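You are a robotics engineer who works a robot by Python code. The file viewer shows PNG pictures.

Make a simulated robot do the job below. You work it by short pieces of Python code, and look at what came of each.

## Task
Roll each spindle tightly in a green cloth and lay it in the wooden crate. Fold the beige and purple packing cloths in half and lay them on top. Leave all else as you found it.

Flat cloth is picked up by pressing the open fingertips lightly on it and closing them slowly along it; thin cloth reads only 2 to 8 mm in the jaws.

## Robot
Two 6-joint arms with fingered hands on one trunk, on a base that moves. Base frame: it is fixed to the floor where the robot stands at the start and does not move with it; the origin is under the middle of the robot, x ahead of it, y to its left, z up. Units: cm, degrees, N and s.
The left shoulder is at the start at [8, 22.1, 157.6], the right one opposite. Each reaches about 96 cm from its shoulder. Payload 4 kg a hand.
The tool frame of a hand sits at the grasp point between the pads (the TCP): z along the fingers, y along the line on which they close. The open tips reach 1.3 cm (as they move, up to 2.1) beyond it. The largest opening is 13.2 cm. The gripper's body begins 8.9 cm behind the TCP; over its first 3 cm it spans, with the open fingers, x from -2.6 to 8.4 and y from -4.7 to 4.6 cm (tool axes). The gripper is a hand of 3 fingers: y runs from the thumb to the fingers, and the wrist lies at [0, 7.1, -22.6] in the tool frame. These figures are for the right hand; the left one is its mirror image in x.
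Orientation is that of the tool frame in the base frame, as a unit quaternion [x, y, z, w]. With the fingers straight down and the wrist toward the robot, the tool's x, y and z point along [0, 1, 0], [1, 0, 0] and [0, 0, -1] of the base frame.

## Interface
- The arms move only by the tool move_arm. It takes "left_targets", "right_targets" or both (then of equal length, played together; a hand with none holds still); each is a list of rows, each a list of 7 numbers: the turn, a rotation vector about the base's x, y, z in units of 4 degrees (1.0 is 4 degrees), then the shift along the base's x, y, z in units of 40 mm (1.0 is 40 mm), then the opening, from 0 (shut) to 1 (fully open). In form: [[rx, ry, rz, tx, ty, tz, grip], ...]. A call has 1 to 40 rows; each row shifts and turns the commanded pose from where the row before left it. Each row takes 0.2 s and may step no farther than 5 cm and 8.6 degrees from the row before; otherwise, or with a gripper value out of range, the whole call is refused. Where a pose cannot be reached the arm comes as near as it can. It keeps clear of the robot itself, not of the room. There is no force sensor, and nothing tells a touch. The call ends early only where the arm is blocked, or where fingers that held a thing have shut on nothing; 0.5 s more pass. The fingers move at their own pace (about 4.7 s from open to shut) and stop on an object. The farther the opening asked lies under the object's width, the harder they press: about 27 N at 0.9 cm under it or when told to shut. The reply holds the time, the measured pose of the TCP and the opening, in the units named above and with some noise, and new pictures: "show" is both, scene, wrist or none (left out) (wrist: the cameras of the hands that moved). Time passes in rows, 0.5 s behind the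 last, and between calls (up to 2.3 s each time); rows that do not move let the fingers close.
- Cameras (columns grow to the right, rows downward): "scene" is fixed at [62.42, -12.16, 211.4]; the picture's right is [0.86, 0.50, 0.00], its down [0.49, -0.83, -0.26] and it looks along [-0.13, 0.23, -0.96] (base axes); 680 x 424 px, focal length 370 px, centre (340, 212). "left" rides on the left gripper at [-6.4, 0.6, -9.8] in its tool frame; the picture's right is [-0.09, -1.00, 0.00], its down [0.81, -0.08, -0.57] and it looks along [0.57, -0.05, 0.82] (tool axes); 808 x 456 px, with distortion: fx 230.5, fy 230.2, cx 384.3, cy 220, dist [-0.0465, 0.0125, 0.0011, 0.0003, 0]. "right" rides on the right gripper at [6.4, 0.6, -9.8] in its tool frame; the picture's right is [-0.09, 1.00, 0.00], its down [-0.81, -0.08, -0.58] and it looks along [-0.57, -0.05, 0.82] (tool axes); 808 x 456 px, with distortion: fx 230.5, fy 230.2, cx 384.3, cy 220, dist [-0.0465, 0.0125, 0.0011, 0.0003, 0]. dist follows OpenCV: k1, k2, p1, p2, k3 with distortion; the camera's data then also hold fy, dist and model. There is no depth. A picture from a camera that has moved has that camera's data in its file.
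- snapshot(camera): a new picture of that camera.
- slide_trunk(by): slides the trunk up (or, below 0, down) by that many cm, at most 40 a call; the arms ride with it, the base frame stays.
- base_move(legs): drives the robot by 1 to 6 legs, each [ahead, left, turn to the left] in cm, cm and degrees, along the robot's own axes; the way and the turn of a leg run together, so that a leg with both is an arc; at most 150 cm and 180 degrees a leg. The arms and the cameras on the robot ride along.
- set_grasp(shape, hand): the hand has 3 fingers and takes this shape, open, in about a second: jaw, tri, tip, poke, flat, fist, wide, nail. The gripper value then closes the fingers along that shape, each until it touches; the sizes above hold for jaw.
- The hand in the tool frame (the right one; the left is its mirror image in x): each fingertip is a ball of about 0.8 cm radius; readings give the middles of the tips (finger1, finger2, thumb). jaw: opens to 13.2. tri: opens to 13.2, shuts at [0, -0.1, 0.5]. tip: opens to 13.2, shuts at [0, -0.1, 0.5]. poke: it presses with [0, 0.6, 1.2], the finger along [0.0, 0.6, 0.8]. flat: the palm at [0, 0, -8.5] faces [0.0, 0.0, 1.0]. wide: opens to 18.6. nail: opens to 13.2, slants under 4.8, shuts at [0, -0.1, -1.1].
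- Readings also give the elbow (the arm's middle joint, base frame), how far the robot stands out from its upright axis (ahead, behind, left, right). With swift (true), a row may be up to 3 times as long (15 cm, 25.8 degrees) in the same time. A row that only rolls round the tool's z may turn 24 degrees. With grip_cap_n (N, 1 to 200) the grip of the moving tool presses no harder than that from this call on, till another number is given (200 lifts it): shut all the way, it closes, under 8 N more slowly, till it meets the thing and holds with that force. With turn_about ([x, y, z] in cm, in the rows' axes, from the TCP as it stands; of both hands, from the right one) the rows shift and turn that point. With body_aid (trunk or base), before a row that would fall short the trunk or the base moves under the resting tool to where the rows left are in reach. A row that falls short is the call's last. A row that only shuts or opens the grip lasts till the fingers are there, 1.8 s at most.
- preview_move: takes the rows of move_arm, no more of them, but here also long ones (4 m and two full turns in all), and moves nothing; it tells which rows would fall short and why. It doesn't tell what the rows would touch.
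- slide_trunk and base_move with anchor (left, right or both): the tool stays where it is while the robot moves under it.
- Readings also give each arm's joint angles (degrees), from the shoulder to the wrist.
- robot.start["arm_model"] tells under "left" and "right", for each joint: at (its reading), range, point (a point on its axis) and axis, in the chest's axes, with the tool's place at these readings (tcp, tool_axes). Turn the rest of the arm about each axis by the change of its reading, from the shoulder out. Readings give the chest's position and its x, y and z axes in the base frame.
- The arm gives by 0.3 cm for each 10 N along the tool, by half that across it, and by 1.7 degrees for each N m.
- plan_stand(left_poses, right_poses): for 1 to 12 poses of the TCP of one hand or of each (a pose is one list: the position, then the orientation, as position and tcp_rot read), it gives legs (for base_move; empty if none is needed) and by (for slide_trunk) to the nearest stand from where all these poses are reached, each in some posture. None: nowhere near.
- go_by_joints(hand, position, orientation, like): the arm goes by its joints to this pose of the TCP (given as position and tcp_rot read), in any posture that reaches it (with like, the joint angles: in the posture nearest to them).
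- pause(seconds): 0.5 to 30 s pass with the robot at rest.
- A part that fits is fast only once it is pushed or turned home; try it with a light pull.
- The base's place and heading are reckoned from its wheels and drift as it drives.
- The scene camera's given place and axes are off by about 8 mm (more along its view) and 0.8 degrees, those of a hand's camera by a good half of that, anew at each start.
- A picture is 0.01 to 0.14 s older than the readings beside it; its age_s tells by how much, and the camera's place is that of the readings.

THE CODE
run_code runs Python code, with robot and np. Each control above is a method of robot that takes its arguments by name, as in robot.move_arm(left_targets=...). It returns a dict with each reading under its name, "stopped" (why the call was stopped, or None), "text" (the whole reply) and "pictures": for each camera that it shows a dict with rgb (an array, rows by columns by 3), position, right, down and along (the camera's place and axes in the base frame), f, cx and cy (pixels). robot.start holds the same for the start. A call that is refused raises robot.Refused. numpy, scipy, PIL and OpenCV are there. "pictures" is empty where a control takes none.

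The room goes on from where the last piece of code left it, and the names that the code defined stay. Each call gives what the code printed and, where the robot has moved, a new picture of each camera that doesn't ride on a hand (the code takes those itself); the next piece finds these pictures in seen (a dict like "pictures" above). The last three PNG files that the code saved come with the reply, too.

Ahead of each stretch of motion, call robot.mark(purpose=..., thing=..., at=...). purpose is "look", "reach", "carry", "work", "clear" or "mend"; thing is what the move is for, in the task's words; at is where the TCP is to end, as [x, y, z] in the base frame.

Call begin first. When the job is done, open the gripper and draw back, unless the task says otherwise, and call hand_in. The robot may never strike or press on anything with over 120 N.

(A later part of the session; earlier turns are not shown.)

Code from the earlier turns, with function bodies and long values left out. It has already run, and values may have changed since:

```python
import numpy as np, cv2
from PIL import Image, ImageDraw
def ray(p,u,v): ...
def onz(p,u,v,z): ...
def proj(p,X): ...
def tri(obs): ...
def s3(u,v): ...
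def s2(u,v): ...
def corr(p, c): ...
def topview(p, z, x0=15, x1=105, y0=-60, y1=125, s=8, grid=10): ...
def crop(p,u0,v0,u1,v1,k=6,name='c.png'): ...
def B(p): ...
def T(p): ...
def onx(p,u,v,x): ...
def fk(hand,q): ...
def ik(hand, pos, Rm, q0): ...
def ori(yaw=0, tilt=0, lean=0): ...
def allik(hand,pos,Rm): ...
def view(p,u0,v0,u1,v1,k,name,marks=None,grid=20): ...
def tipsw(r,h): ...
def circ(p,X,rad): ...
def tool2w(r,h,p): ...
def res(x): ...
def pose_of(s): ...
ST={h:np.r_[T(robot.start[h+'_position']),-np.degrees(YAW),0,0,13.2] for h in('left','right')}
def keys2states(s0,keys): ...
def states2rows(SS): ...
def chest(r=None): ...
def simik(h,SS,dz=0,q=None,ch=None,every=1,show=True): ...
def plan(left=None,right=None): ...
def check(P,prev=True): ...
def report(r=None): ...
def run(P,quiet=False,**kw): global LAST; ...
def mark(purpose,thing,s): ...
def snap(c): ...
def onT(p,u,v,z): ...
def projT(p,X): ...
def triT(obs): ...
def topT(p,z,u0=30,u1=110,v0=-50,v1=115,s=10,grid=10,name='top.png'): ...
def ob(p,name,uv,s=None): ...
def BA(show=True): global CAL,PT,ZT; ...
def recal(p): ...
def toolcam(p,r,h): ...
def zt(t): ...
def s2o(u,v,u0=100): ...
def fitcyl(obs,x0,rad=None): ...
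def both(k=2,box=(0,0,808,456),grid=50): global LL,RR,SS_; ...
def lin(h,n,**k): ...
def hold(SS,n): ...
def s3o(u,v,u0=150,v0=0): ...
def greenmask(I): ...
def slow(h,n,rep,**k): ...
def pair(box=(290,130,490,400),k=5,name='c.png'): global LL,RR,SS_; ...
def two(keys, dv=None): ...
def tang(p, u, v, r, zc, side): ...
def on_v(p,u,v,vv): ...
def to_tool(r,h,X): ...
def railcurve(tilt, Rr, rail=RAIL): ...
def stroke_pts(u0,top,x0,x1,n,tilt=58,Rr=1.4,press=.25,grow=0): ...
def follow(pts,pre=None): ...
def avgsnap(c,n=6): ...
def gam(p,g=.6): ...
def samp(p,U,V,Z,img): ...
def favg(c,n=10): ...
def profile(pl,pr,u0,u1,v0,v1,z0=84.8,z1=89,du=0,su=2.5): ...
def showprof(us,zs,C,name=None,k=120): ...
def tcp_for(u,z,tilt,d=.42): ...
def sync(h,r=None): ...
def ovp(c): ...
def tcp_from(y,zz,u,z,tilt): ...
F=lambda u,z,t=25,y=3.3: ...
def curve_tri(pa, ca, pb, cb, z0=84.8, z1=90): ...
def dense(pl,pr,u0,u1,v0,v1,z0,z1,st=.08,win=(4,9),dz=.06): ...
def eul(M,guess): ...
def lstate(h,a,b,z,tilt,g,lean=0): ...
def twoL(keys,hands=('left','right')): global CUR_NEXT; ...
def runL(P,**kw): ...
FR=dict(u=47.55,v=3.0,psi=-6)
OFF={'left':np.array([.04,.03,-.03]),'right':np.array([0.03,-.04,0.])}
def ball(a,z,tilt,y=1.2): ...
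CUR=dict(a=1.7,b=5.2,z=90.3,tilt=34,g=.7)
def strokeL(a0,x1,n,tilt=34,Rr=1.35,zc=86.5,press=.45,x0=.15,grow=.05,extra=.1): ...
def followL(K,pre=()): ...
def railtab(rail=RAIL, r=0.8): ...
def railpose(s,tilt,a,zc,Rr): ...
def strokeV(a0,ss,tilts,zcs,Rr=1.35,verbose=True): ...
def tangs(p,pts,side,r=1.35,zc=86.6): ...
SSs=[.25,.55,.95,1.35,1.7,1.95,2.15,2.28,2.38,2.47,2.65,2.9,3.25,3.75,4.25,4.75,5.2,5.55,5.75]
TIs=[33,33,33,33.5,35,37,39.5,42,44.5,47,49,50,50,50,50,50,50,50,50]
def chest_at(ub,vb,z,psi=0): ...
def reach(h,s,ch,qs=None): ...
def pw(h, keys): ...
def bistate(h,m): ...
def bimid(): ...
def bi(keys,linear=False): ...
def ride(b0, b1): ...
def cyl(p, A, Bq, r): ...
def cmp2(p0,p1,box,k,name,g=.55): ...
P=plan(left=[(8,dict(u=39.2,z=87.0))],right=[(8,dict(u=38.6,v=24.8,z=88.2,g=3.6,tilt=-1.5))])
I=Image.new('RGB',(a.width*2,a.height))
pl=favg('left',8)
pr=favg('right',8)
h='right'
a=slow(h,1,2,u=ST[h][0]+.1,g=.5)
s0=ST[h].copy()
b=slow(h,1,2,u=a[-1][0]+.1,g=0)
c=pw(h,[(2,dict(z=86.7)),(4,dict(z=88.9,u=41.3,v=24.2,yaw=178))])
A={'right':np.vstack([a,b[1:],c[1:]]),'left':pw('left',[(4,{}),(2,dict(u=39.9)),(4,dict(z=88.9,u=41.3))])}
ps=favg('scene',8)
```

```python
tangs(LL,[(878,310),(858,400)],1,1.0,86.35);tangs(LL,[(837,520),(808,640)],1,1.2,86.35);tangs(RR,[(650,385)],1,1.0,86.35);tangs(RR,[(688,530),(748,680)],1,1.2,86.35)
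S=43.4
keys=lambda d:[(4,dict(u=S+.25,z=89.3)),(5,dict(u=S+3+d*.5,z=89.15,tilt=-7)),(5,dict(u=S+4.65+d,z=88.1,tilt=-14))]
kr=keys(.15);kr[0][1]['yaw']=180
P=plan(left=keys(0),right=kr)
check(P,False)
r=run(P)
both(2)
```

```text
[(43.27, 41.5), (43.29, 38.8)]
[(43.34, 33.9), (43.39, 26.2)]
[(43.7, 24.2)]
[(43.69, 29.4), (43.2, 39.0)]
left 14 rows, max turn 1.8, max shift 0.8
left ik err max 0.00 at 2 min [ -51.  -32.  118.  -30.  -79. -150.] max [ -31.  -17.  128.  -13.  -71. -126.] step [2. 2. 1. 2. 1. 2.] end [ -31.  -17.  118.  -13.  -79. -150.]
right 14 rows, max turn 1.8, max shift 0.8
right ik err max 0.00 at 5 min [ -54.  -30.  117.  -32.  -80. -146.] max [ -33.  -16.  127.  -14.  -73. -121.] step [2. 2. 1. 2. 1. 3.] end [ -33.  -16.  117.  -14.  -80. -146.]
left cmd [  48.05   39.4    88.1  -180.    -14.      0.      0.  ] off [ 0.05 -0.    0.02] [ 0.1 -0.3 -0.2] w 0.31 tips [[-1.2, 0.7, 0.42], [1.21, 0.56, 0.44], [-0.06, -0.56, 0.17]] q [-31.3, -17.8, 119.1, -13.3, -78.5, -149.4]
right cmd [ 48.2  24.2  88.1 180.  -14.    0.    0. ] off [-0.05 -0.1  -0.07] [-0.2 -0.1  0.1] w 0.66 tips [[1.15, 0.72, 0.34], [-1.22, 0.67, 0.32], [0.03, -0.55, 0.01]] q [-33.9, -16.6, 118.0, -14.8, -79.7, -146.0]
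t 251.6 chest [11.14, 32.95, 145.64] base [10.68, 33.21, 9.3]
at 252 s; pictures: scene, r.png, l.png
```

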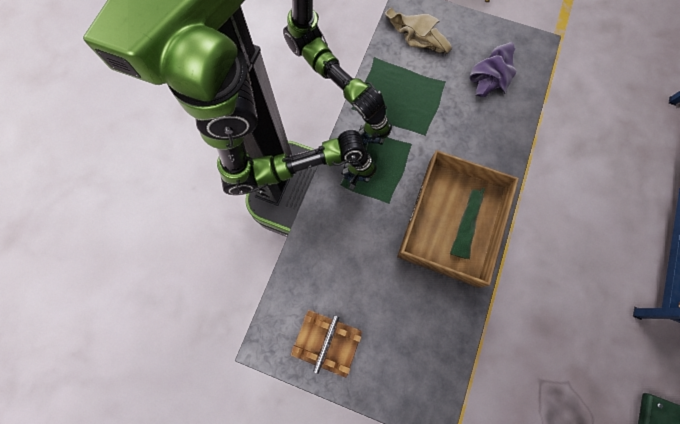

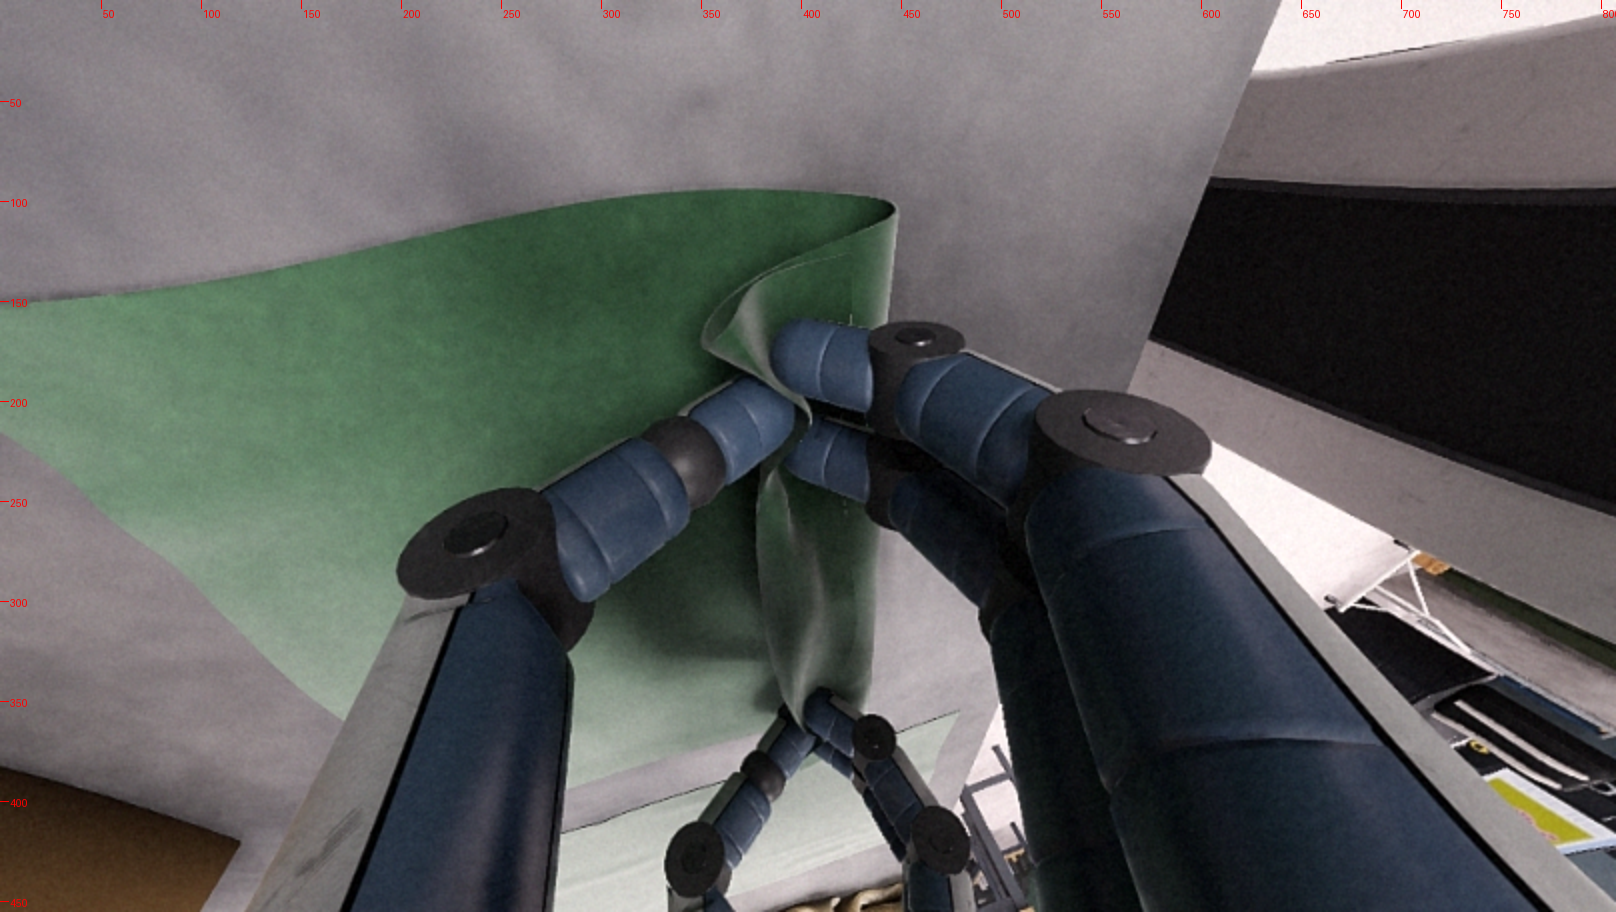

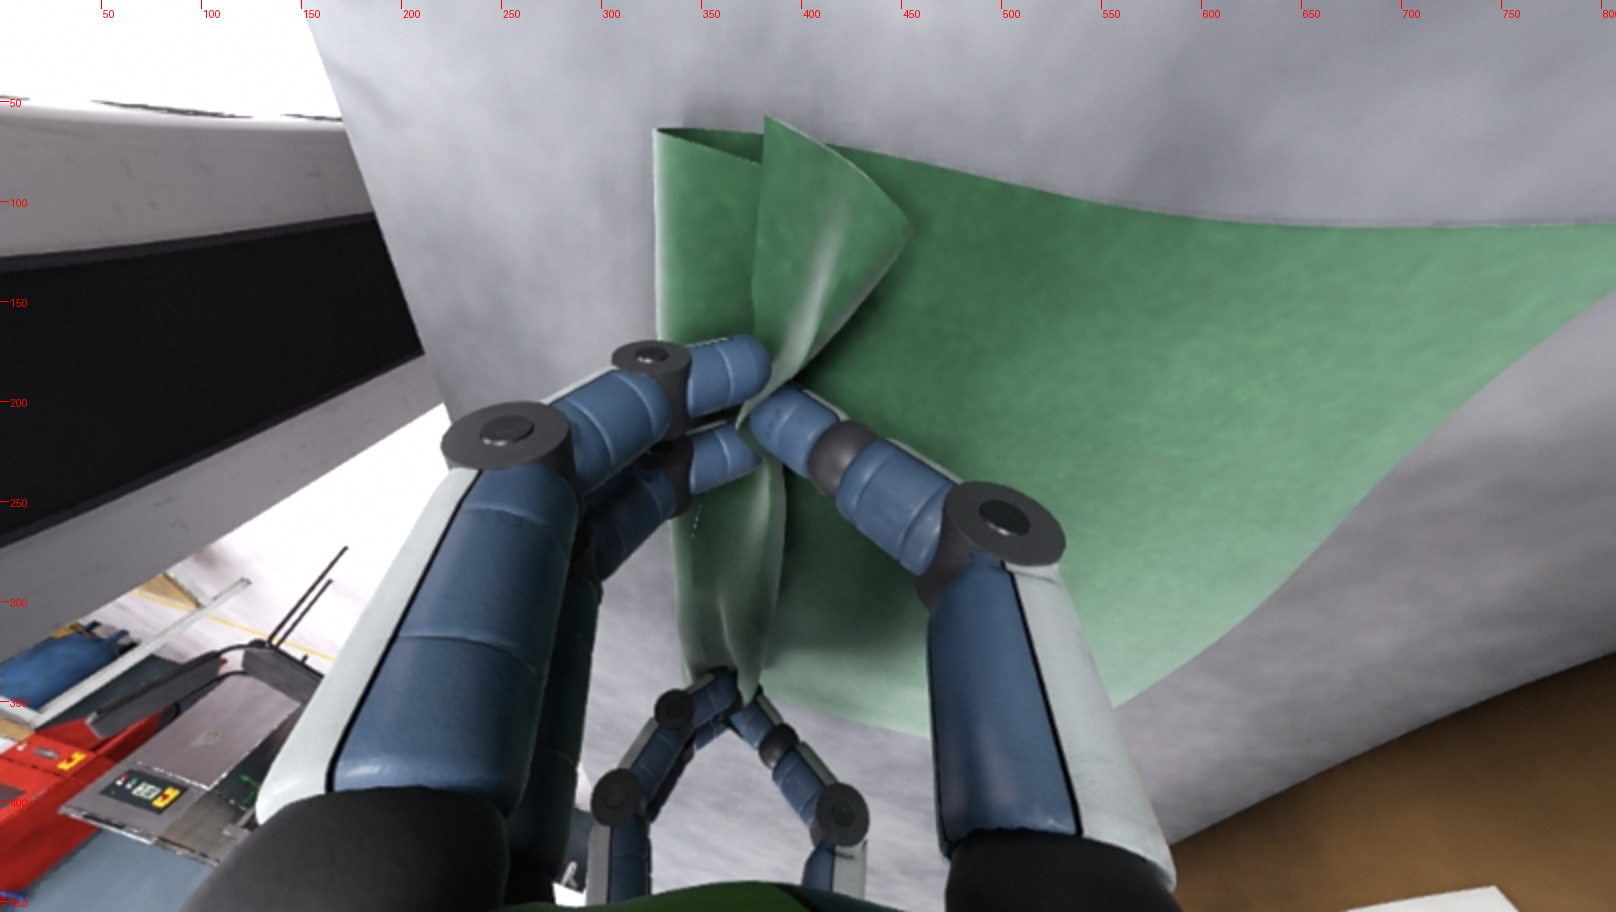

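```python
tangs(LL,[(654,135),(657,330),(672,520),(683,660)],-1,1.35,86.4);tangs(RR,[(897,215),(888,320),(877,540),(868,700)],-1,1.35,86.4)
A={h:pw(h,[(4,dict(u=ST[h][0]+.9,g=1.6,z=88.2))]) for h in('left','right')}
r=run(A,grip_cap_n=200,quiet=True)
P=plan(left=[(3,dict(u=49.4,z=90.3,tilt=-8)),(9,dict(u=47.0,v=38.3,z=90.6,tilt=33,g=.7))],right=[(3,dict(u=49.5,z=90.3,tilt=-8,v=24.6)),(9,dict(u=47.0,v=27.9,z=90.6,tilt=33,g=.7))])
ok=check(P,False)
mark('reach','the wrapped spindle, to roll it',P['right'][-1])
if ok:r=run(P)
both(2)
```

```text
[(46.36, 45.0), (46.24, 40.6), (46.44, 33.7), (46.64, 24.7)]
[(46.57, 20.6), (46.64, 22.8), (46.56, 30.1), (46.42, 40.6)]
left 12 rows, max turn 6.2, max shift 1.0
left ik err max 0.00 at 6 min [ -71.  -35.  118.  -74.  -79. -151.] max [-30. -16. 126. -13. -61. -91.] step [ 6.  3.  2. 10.  4. 11.] end [-71. -35. 119. -74. -70. -91.]
right 12 rows, max turn 6.2, max shift 1.0
right ik err max 0.00 at 10 min [ -75.  -28.  116.  -73.  -80. -147.] max [-32. -15. 124. -14. -67. -92.] step [7. 3. 2. 9. 3. 9.] end [-75. -28. 116. -73. -76. -92.]
left cmd [  47.    38.3   90.6 -180.    33.     0.     0.7] off [0.   0.07 0.  ] [ 0.2 -0.1 -0.2] w 0.9 tips [[-1.19, 1.17, 0.52], [1.2, 1.24, 0.54], [-0.04, -1.27, 0.46]] q [-71.9, -34.7, 119.3, -74.0, -70.6, -90.3]
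right cmd [ 47.   27.9  90.6 180.   33.    0.    0.7] off [-0.12 -0.12 -0.02] [-0.  -0.1  0. ] w 0.66 tips [[1.25, 1.18, 0.55], [-1.23, 1.21, 0.63], [0.08, -1.19, 0.39]] q [-76.3, -28.5, 116.0, -73.3, -76.5, -91.5]
t 255.7 chest [11.08, 32.97, 145.64] base [10.68, 33.21, 9.3]
at 256 s; pictures: scene, r.png, l.png
```

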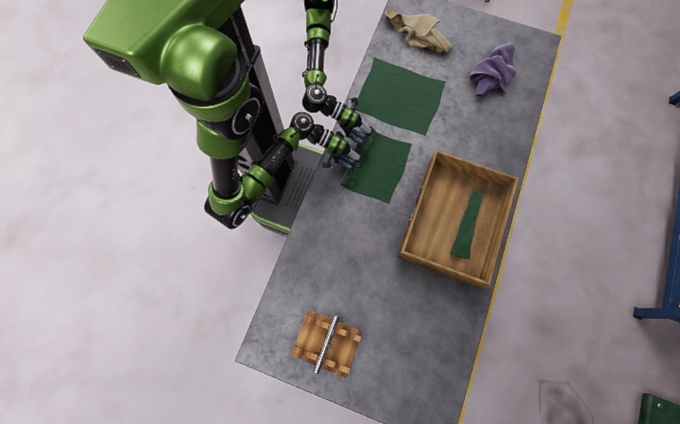

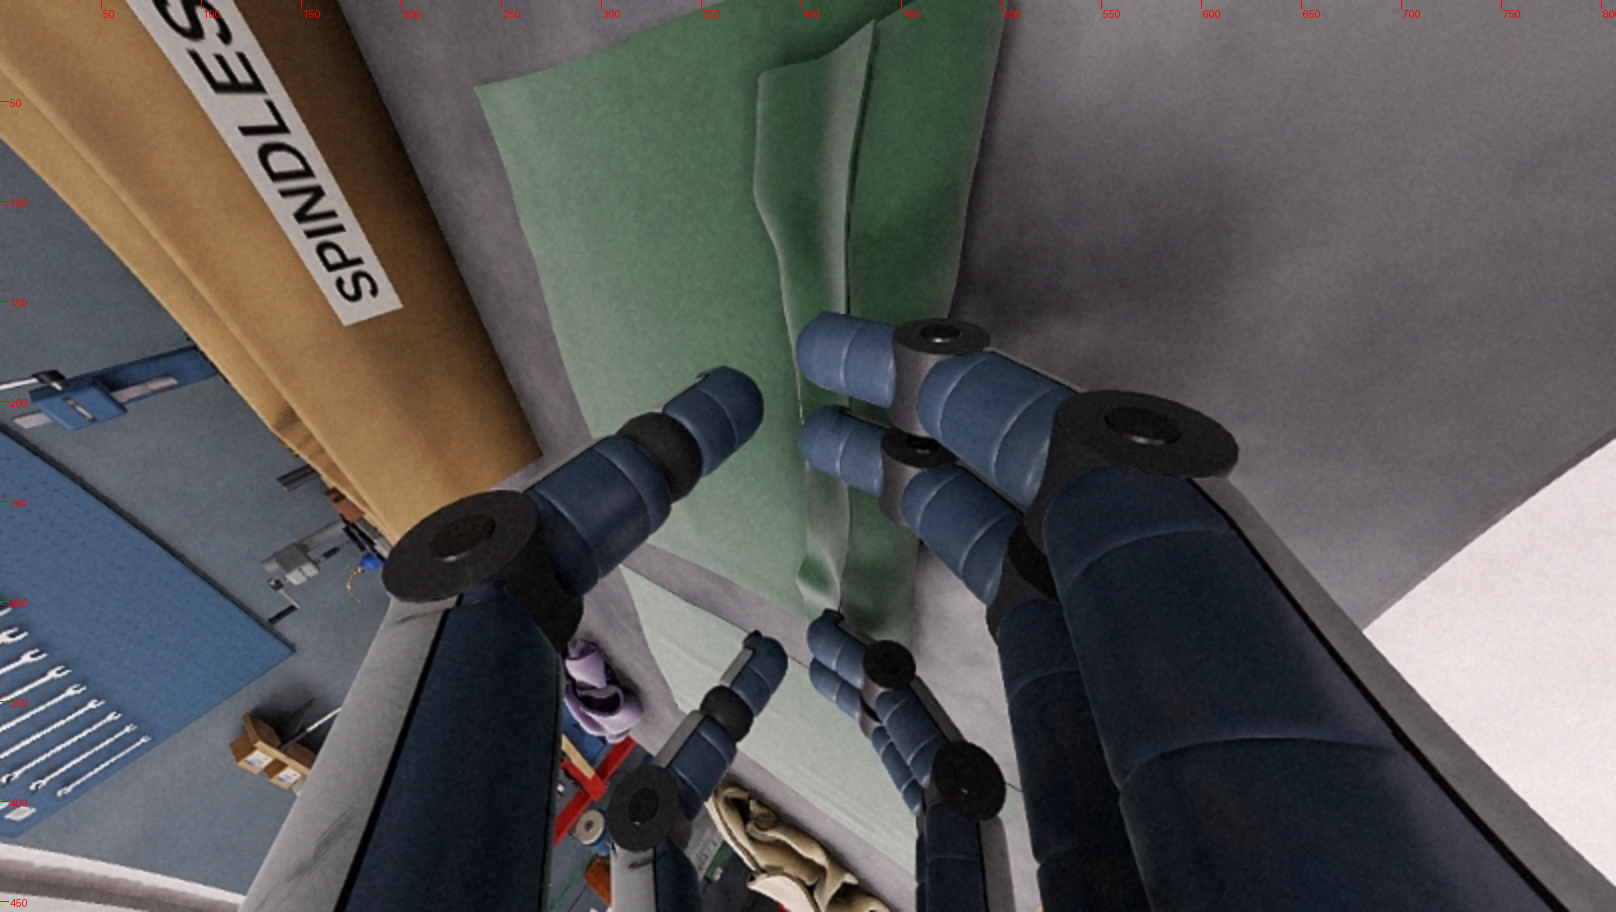

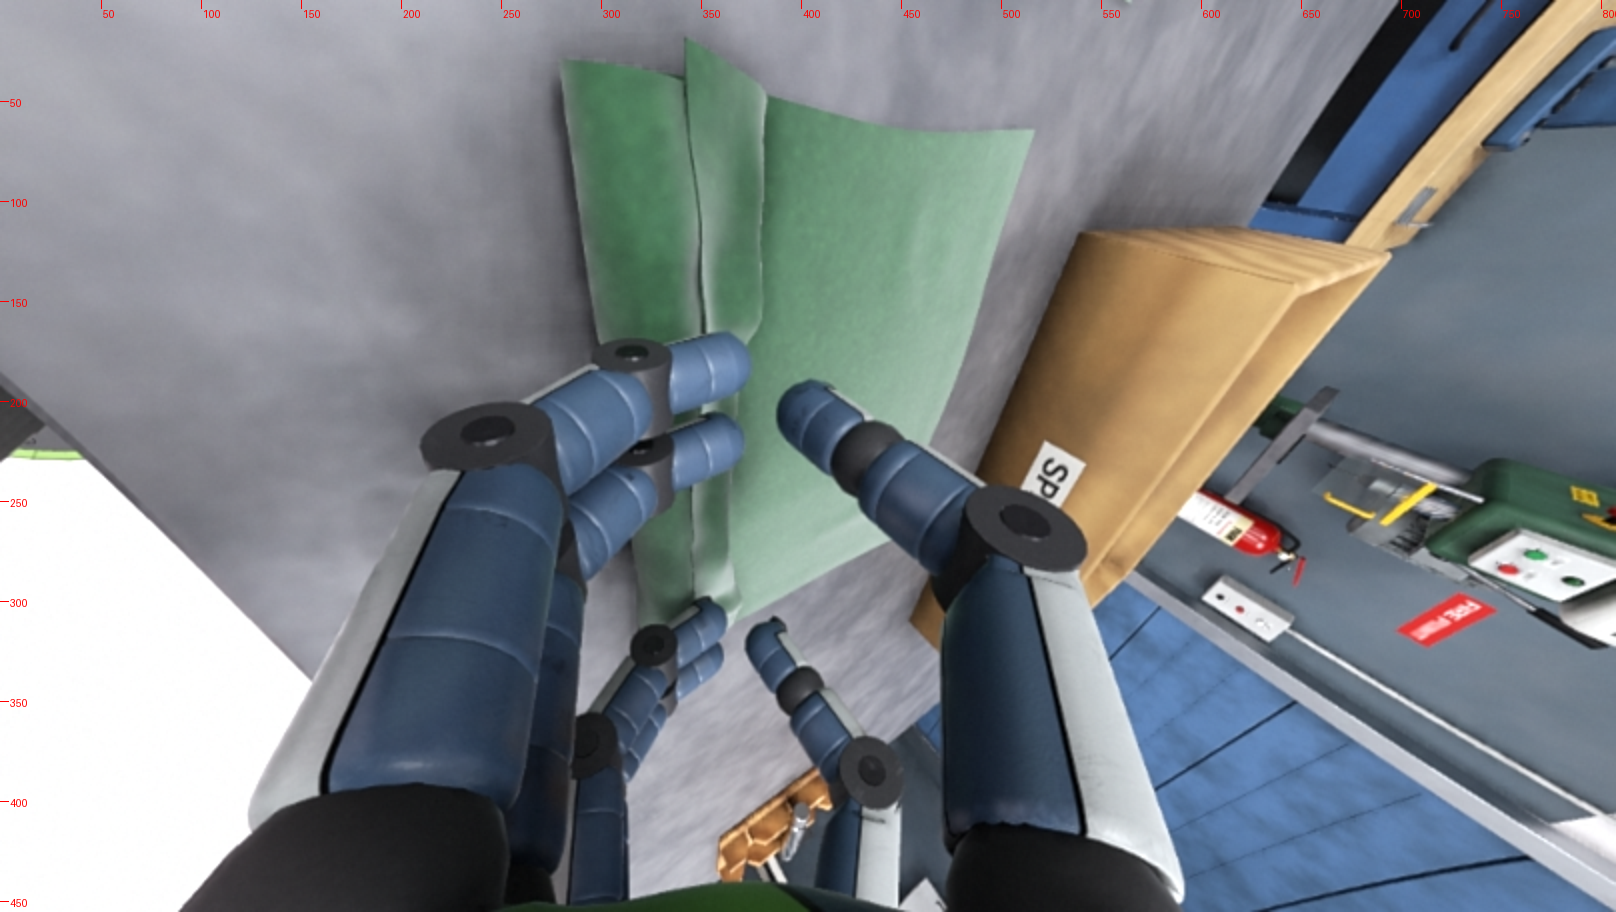

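```python
tangs(LL,[(561,65),(580,220),(597,335),(632,545),(640,620)],-1,1.3,86.4);tangs(RR,[(1001,30),(972,190),(950,312),(919,545),(910,640)],-1,1.3,86.4)
a=topT(gam(LL),86.5,40,66,18,48,30,2,None);b=topT(gam(RR),86.5,40,66,18,48,30,2,None)
I=Image.new('RGB',(a.width*2,a.height));I.paste(a,(0,0));I.paste(b,(a.width,0));I.save('c.png')
ps=favg('scene',8);topT(gam(ps,.7),86.5,36,68,14,54,25,2,'top.png')
print(onT(LL,*s2(1034,130),85.15),onT(RR,*s2(475,87),85.15))
```

```text
[(45.65, 45.0), (45.67, 42.0), (45.75, 39.1), (46.06, 30.4), (46.01, 25.5)]
[(45.79, 21.5), (45.92, 24.1), (46.03, 26.8), (45.95, 35.1), (45.71, 40.8)]
[63.78794782 45.31020188 85.15      ] [63.73381936 20.27502609 85.15      ]
at 256 s; pictures: c.png, top.png
```

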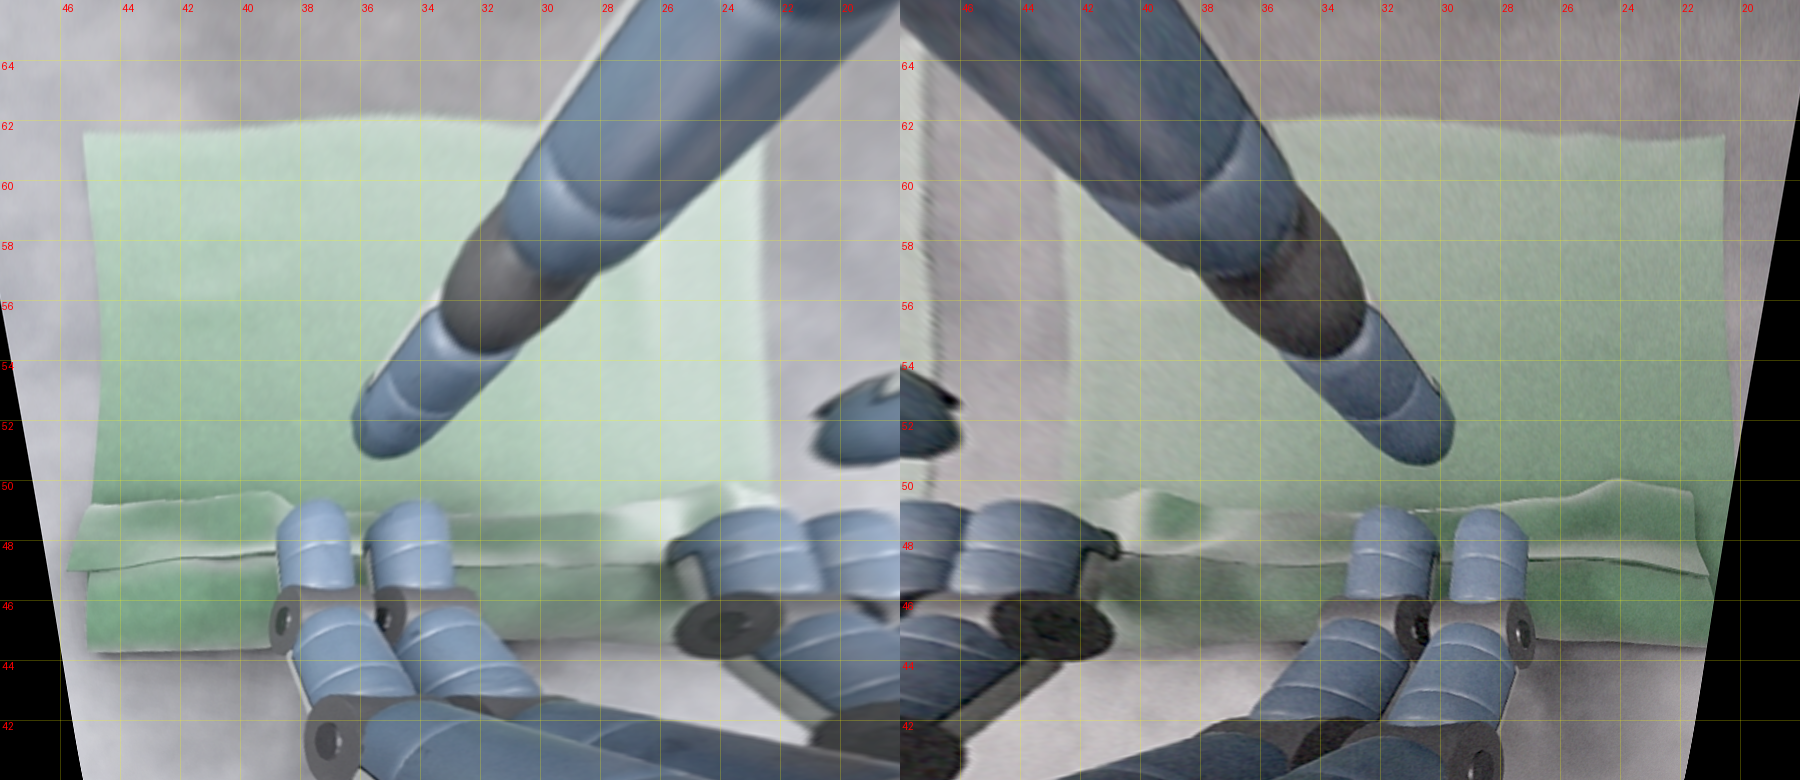

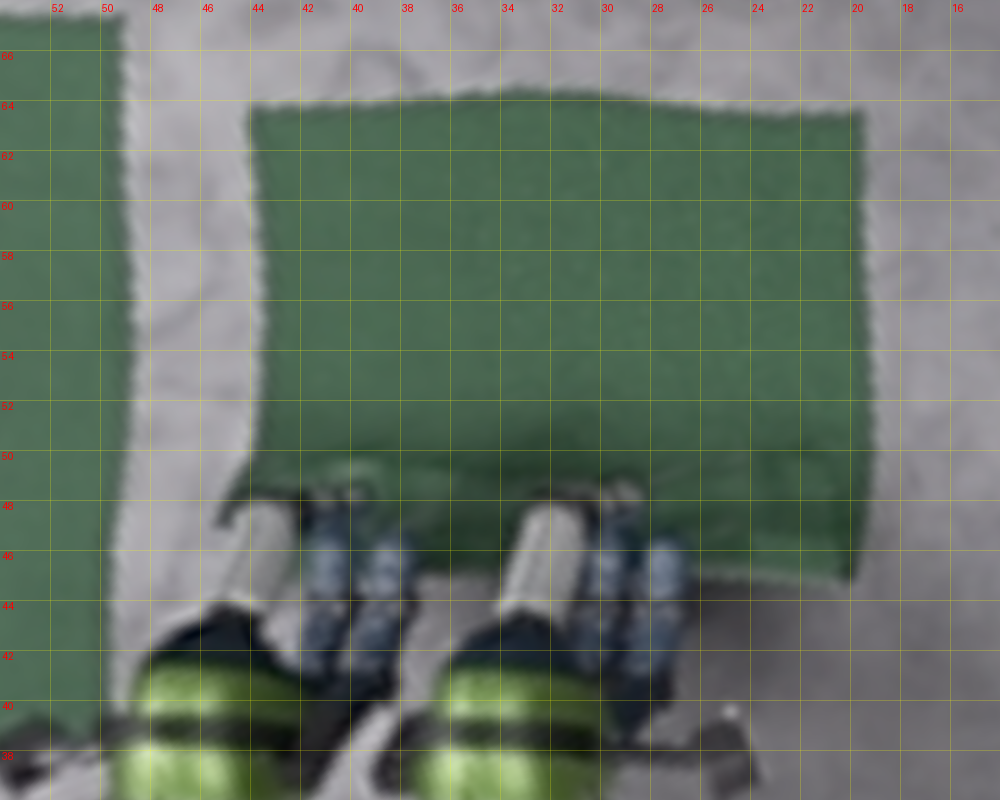

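```python
OFF['left']=np.array([0.,.05,0]);OFF['right']=np.array([-.08,-.08,-.03])
def stroke(u0,v0,psi,zcs,n=19,press=.62,b=5.2):
    FR.update(u=u0,v=v0,psi=psi);CUR.update(b=b,g=.7)
    ss=SSs[:n];ti=TIs[:n];zc=np.interp(ss,np.linspace(.3,5.7,len(zcs)),zcs)-press
    K=strokeV(0,ss,ti,zc,verbose=False)
    return followL(K[1:],pre=[(2,dict(a=K[0]['a'],z=K[0]['z']+.85,tilt=33)),(2,K[0])])
def back(a_next):
    a=CUR['a'];z=CUR['z']
    return twoL([(2,dict(a=a,z=z+1.2,tilt=49.5)),(2,dict(a=a-1.3,z=z+2.2,tilt=45)),(4,dict(a=a_next,z=z+2.0,tilt=33))])
P=stroke(46.15,33.05,.6,[86.42,86.45,86.6,86.65,86.6])
ok=check(P)
mark('work','roll the second spindle in its green cloth',P['right'][-1])
r=runL(P)
both(2)
```

```text
left 22 rows, max turn 2.5, max shift 1.0
left ik err max 0.00 at 6 min [ -71.  -34.  100. -102.  -70.  -91.] max [-50. -25. 119. -74. -52. -71.] step [3. 1. 2. 3. 3. 3.] end [ -50.  -25.  100. -102.  -52.  -71.]
right 22 rows, max turn 2.5, max shift 1.0
right ik err max 0.00 at 15 min [-75. -28.  97. -99. -75. -92.] max [-56. -21. 116. -73. -57. -74.] step [2. 1. 2. 3. 2. 3.] end [-56. -21.  97. -99. -57. -74.]
every row is in reach
left fingertips at the last pose, as now bent (base frame): [[50.7, 47.9, 87.2], [51.1, 45.5, 87.2], [52.5, 47.0, 89.2]]
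right fingertips at the last pose, as now bent (base frame): [[52.9, 35.3, 87.1], [52.5, 37.7, 87.1], [54.1, 36.7, 89.0]]
left cmd [  57.95   38.32   88.41 -179.61   50.      0.46    0.7 ] off [-0.03 -0.01  0.19] [-0.2  0.7 -0.1] w 0.82 tips [[-1.19, 1.17, 0.52], [1.18, 1.17, 0.64], [-0.04, -1.27, 0.46]] q [-50.6, -25.7, 101.2, -100.7, -52.1, -71.9]
right cmd [ 58.14  28.05  88.44 180.39  50.     0.46   0.7 ] off [-0.06 -0.04  0.14] [0.3 0.7 0.1] w 0.66 tips [[1.25, 1.18, 0.55], [-1.18, 1.21, 0.48], [0.08, -1.19, 0.39]] q [-56.8, -21.1, 98.2, -97.7, -57.3, -74.7]
t 260.6 chest [11.09, 32.95, 145.62] base [10.68, 33.2, 9.3]
at 261 s; pictures: scene, r.png, l.png
```

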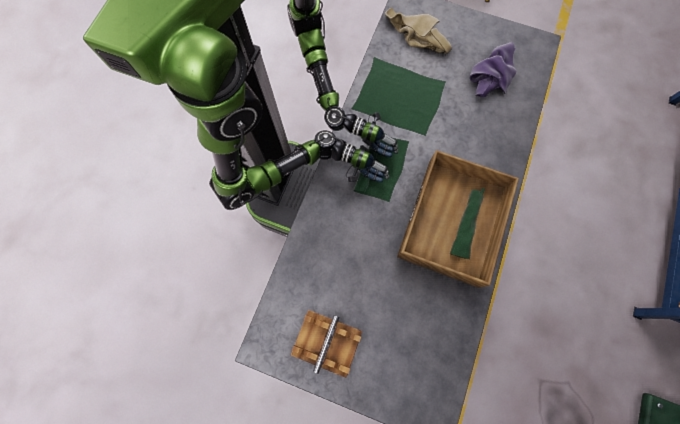

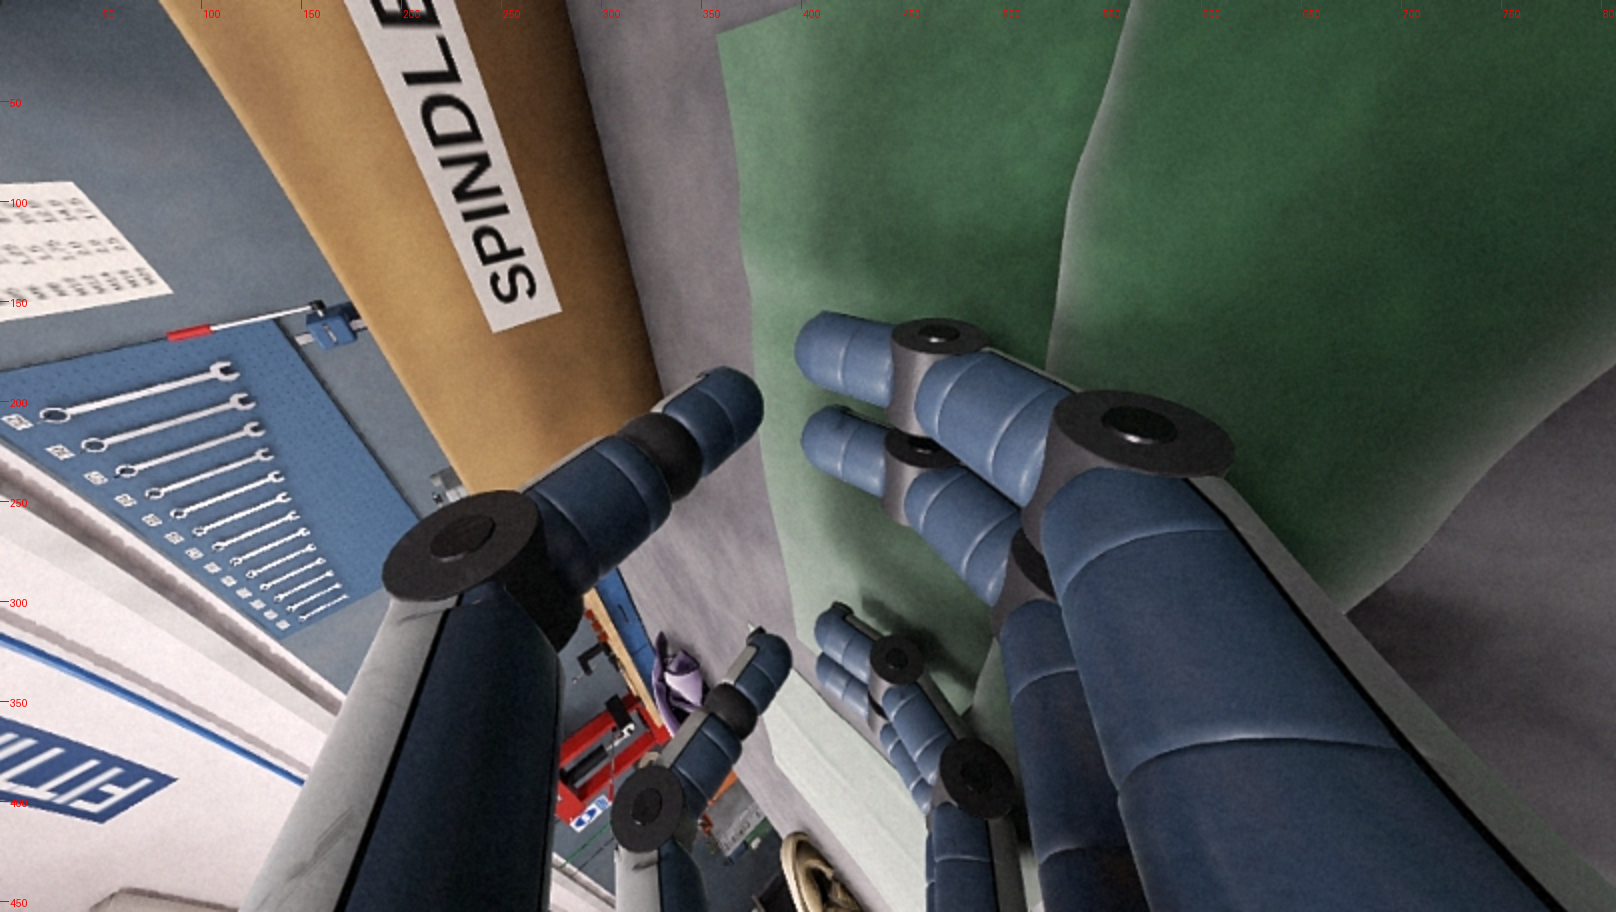

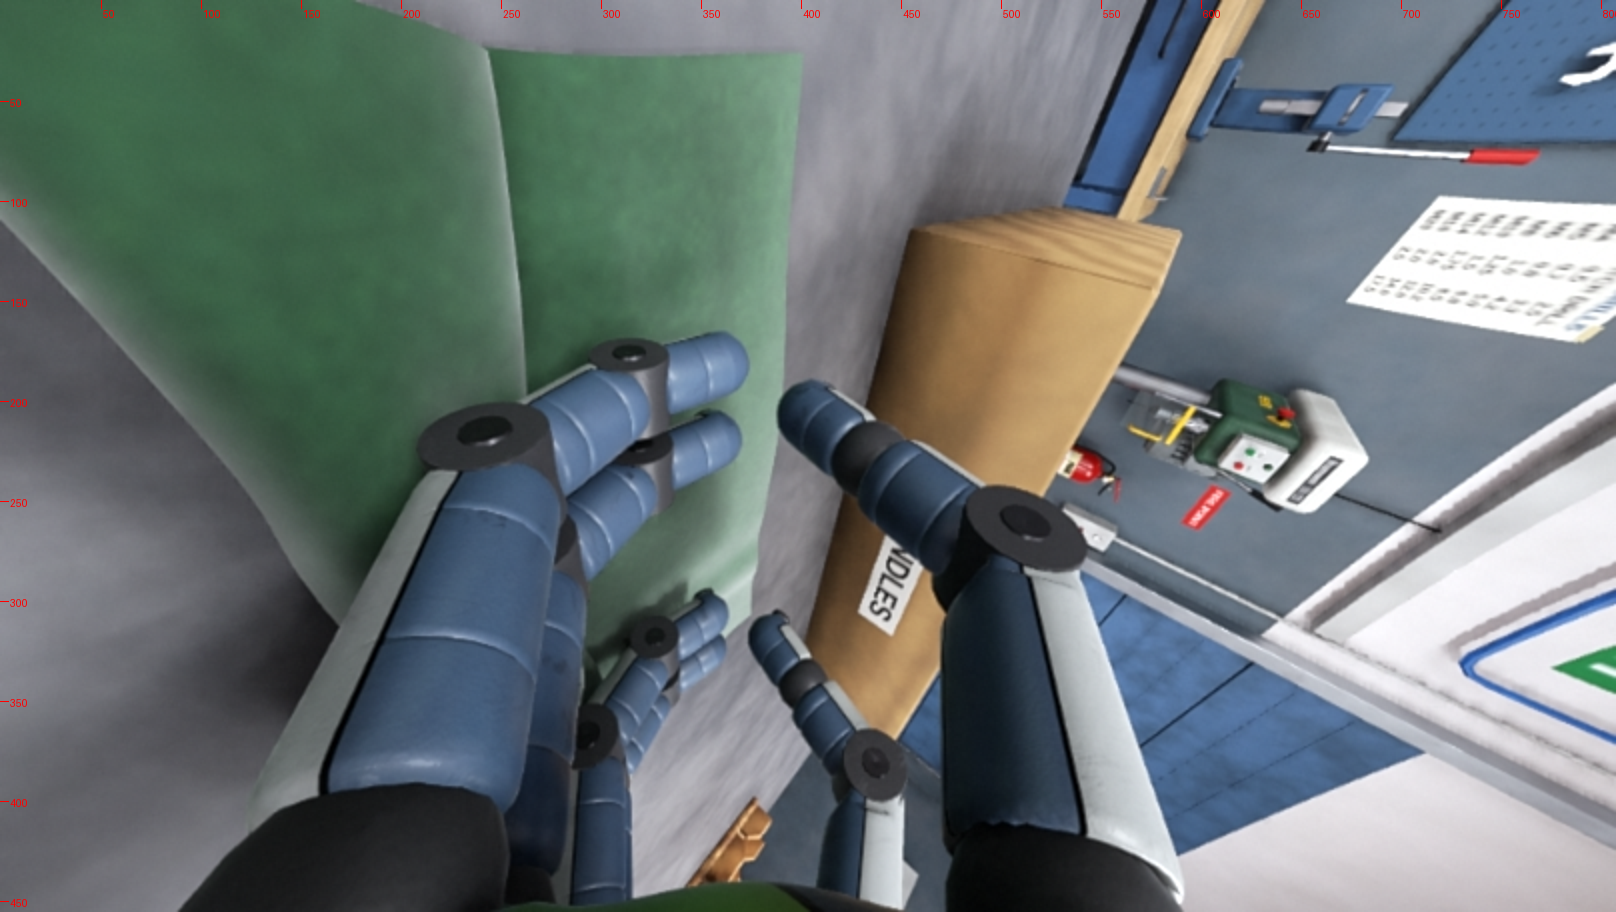

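```python
tangs(LL,[(2,222),(250,495),(335,622)],-1,1.35,86.5);tangs(RR,[(1612,368),(1490,470),(1347,612)],-1,1.35,86.5)
tangs(LL,[(488,50),(515,230),(526,390)],1,1.35,86.5);tangs(RR,[(1132,5),(1070,200),(1047,365),(975,690)],1,1.35,86.5)
print(onT(LL,*s2(802,53),85.15),onT(RR,*s2(717,35),85.15))
P=back(6.5)
mark('reach','the roll, for the next stroke',P['right'][-1])
r=runL(P)
both(2)
```

```text
[(50.66, 42.9), (50.82, 39.5), (50.75, 36.7)]
[(51.2, 24.9), (51.16, 25.9), (51.04, 28.1)]
[(52.34, 44.7), (52.28, 42.6), (51.96, 39.9)]
[(52.69, 22.0), (52.8, 23.9), (52.53, 26.1), (51.89, 35.5)]
[62.3756344  45.95089901 85.15      ] [63.53807982 20.93779258 85.15      ]
left cmd [  52.6    38.27   90.41 -179.5    33.      0.33    0.7 ] off [-0.05  0.02  0.03] [ 0.   0.1 -0.1] w 0.86 tips [[-1.19, 1.17, 0.52], [1.24, 1.12, 0.45], [-0.04, -1.27, 0.46]] q [-55.2, -30.4, 117.0, -71.7, -56.0, -97.6]
right cmd [ 52.78  28.    90.44 180.5   33.     0.33   0.7 ] off [-0.07 -0.14 -0.03] [-0.1 -0.3  0. ] w 0.59 tips [[1.14, 1.01, 0.5], [-1.18, 1.21, 0.48], [0.08, -1.19, 0.39]] q [-61.0, -25.3, 113.8, -71.8, -61.7, -97.6]
t 262.8 chest [11.09, 32.97, 145.64] base [10.68, 33.2, 9.3]
at 263 s; pictures: scene, r.png, l.png
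```

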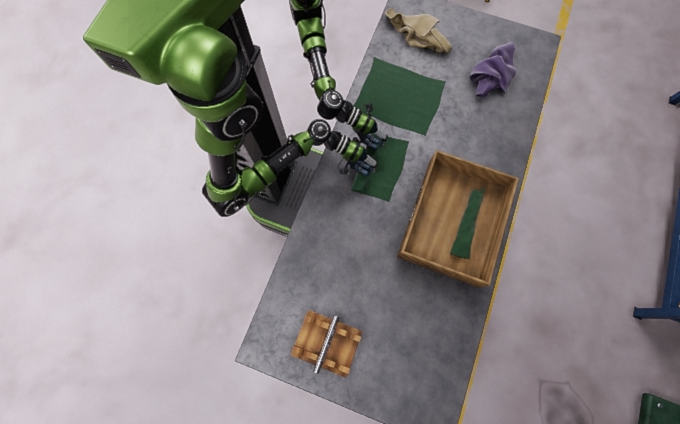

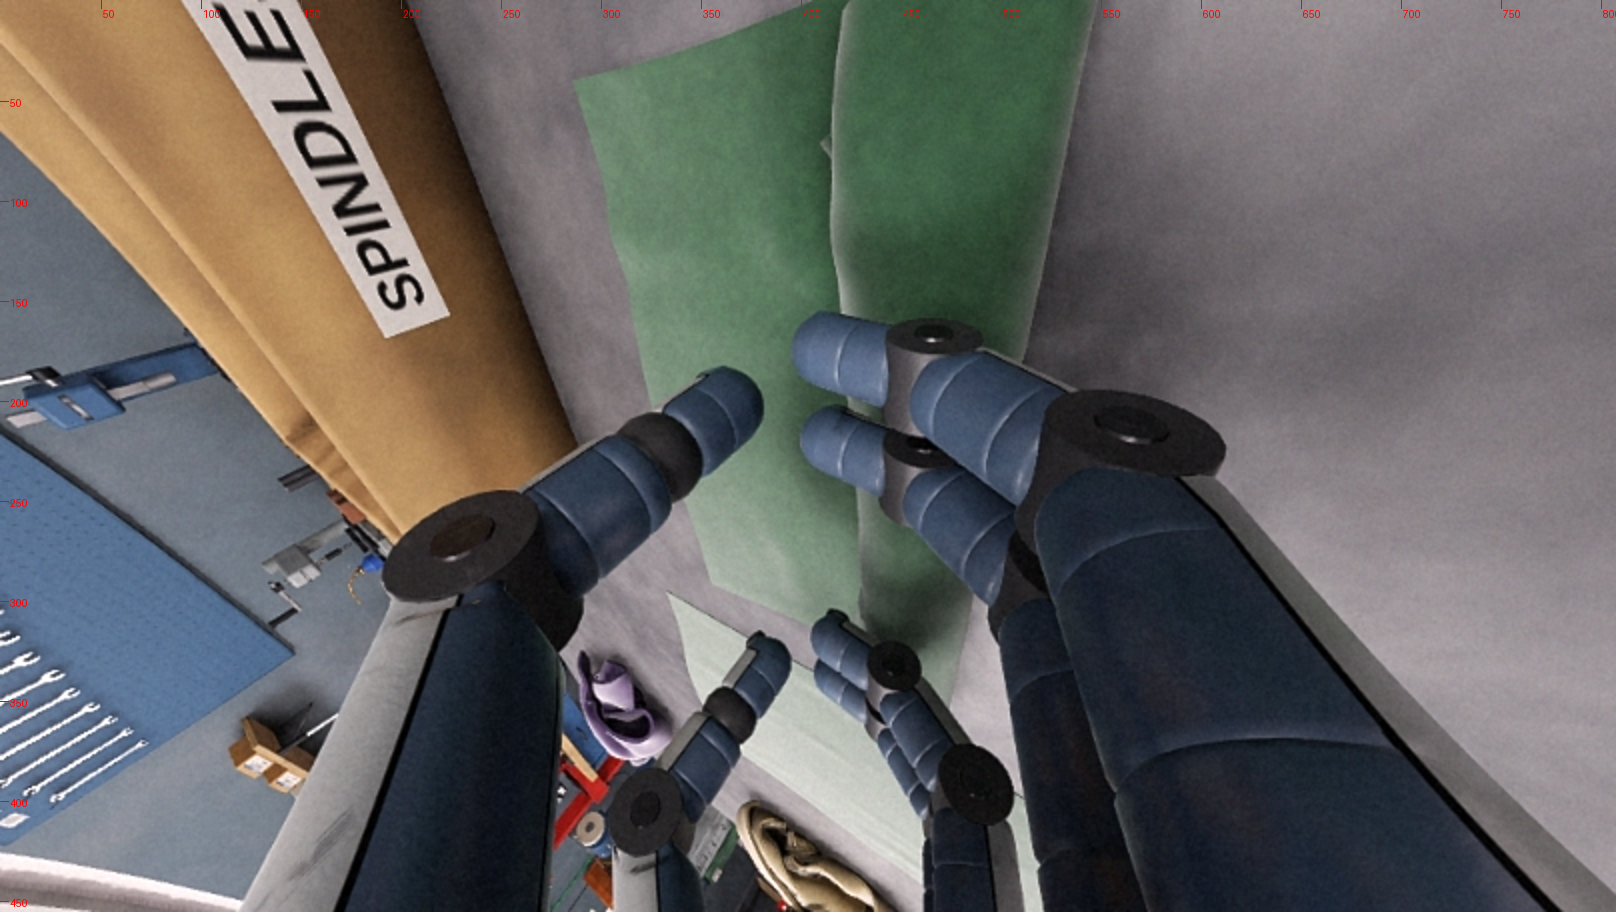

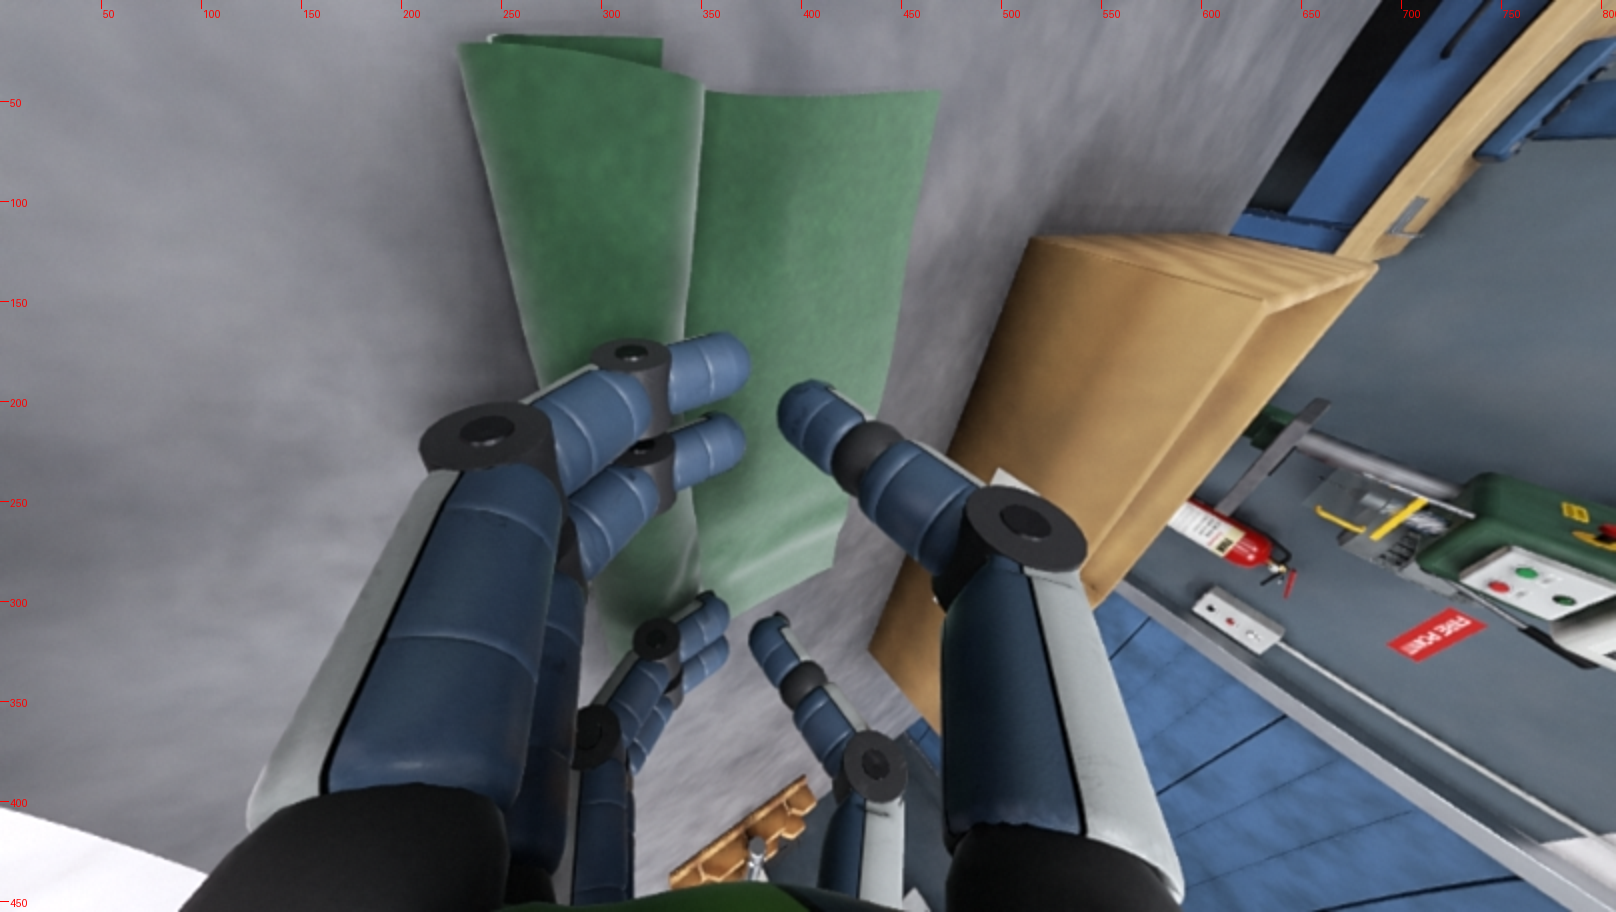

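```python
tangs(LL,[(458,48),(505,240),(540,385),(593,600),(608,660)],-1,1.35,86.5);tangs(RR,[(1095,5),(1058,190),(1022,355),(972,600),(950,700)],-1,1.35,86.5)
tangs(LL,[(705,90),(693,240),(685,330),(693,520),(703,585)],1,1.35,86.5);tangs(RR,[(847,5),(831,200),(841,305),(858,500),(861,610)],1,1.35,86.5)
print(onT(LL,*s2(941,91),85.15),onT(RR,*s2(575,80),85.15),onT(LL,*s2(662,39),85.2))
ps=favg('scene',8);topT(gam(ps,.7),86,38,68,14,54,25,2,'top.png')
```

```text
[(49.32, 44.9), (49.48, 41.6), (49.63, 37.9), (49.95, 28.5), (50.08, 24.0)]
[(50.32, 21.4), (50.21, 24.0), (50.13, 27.4), (49.71, 36.2), (49.39, 42.8)]
[(51.33, 44.7), (51.11, 41.6), (50.91, 39.2), (51.24, 31.7), (51.75, 27.7)]
[(51.73, 20.9), (52.07, 24.2), (51.81, 26.6), (51.12, 33.0), (50.75, 38.8)]
[62.44332133 45.90564176 85.15      ] [63.45356337 20.93494413 85.15      ] [52.34225817 45.69256471 85.2       ]
at 263 s; pictures: top.png
```

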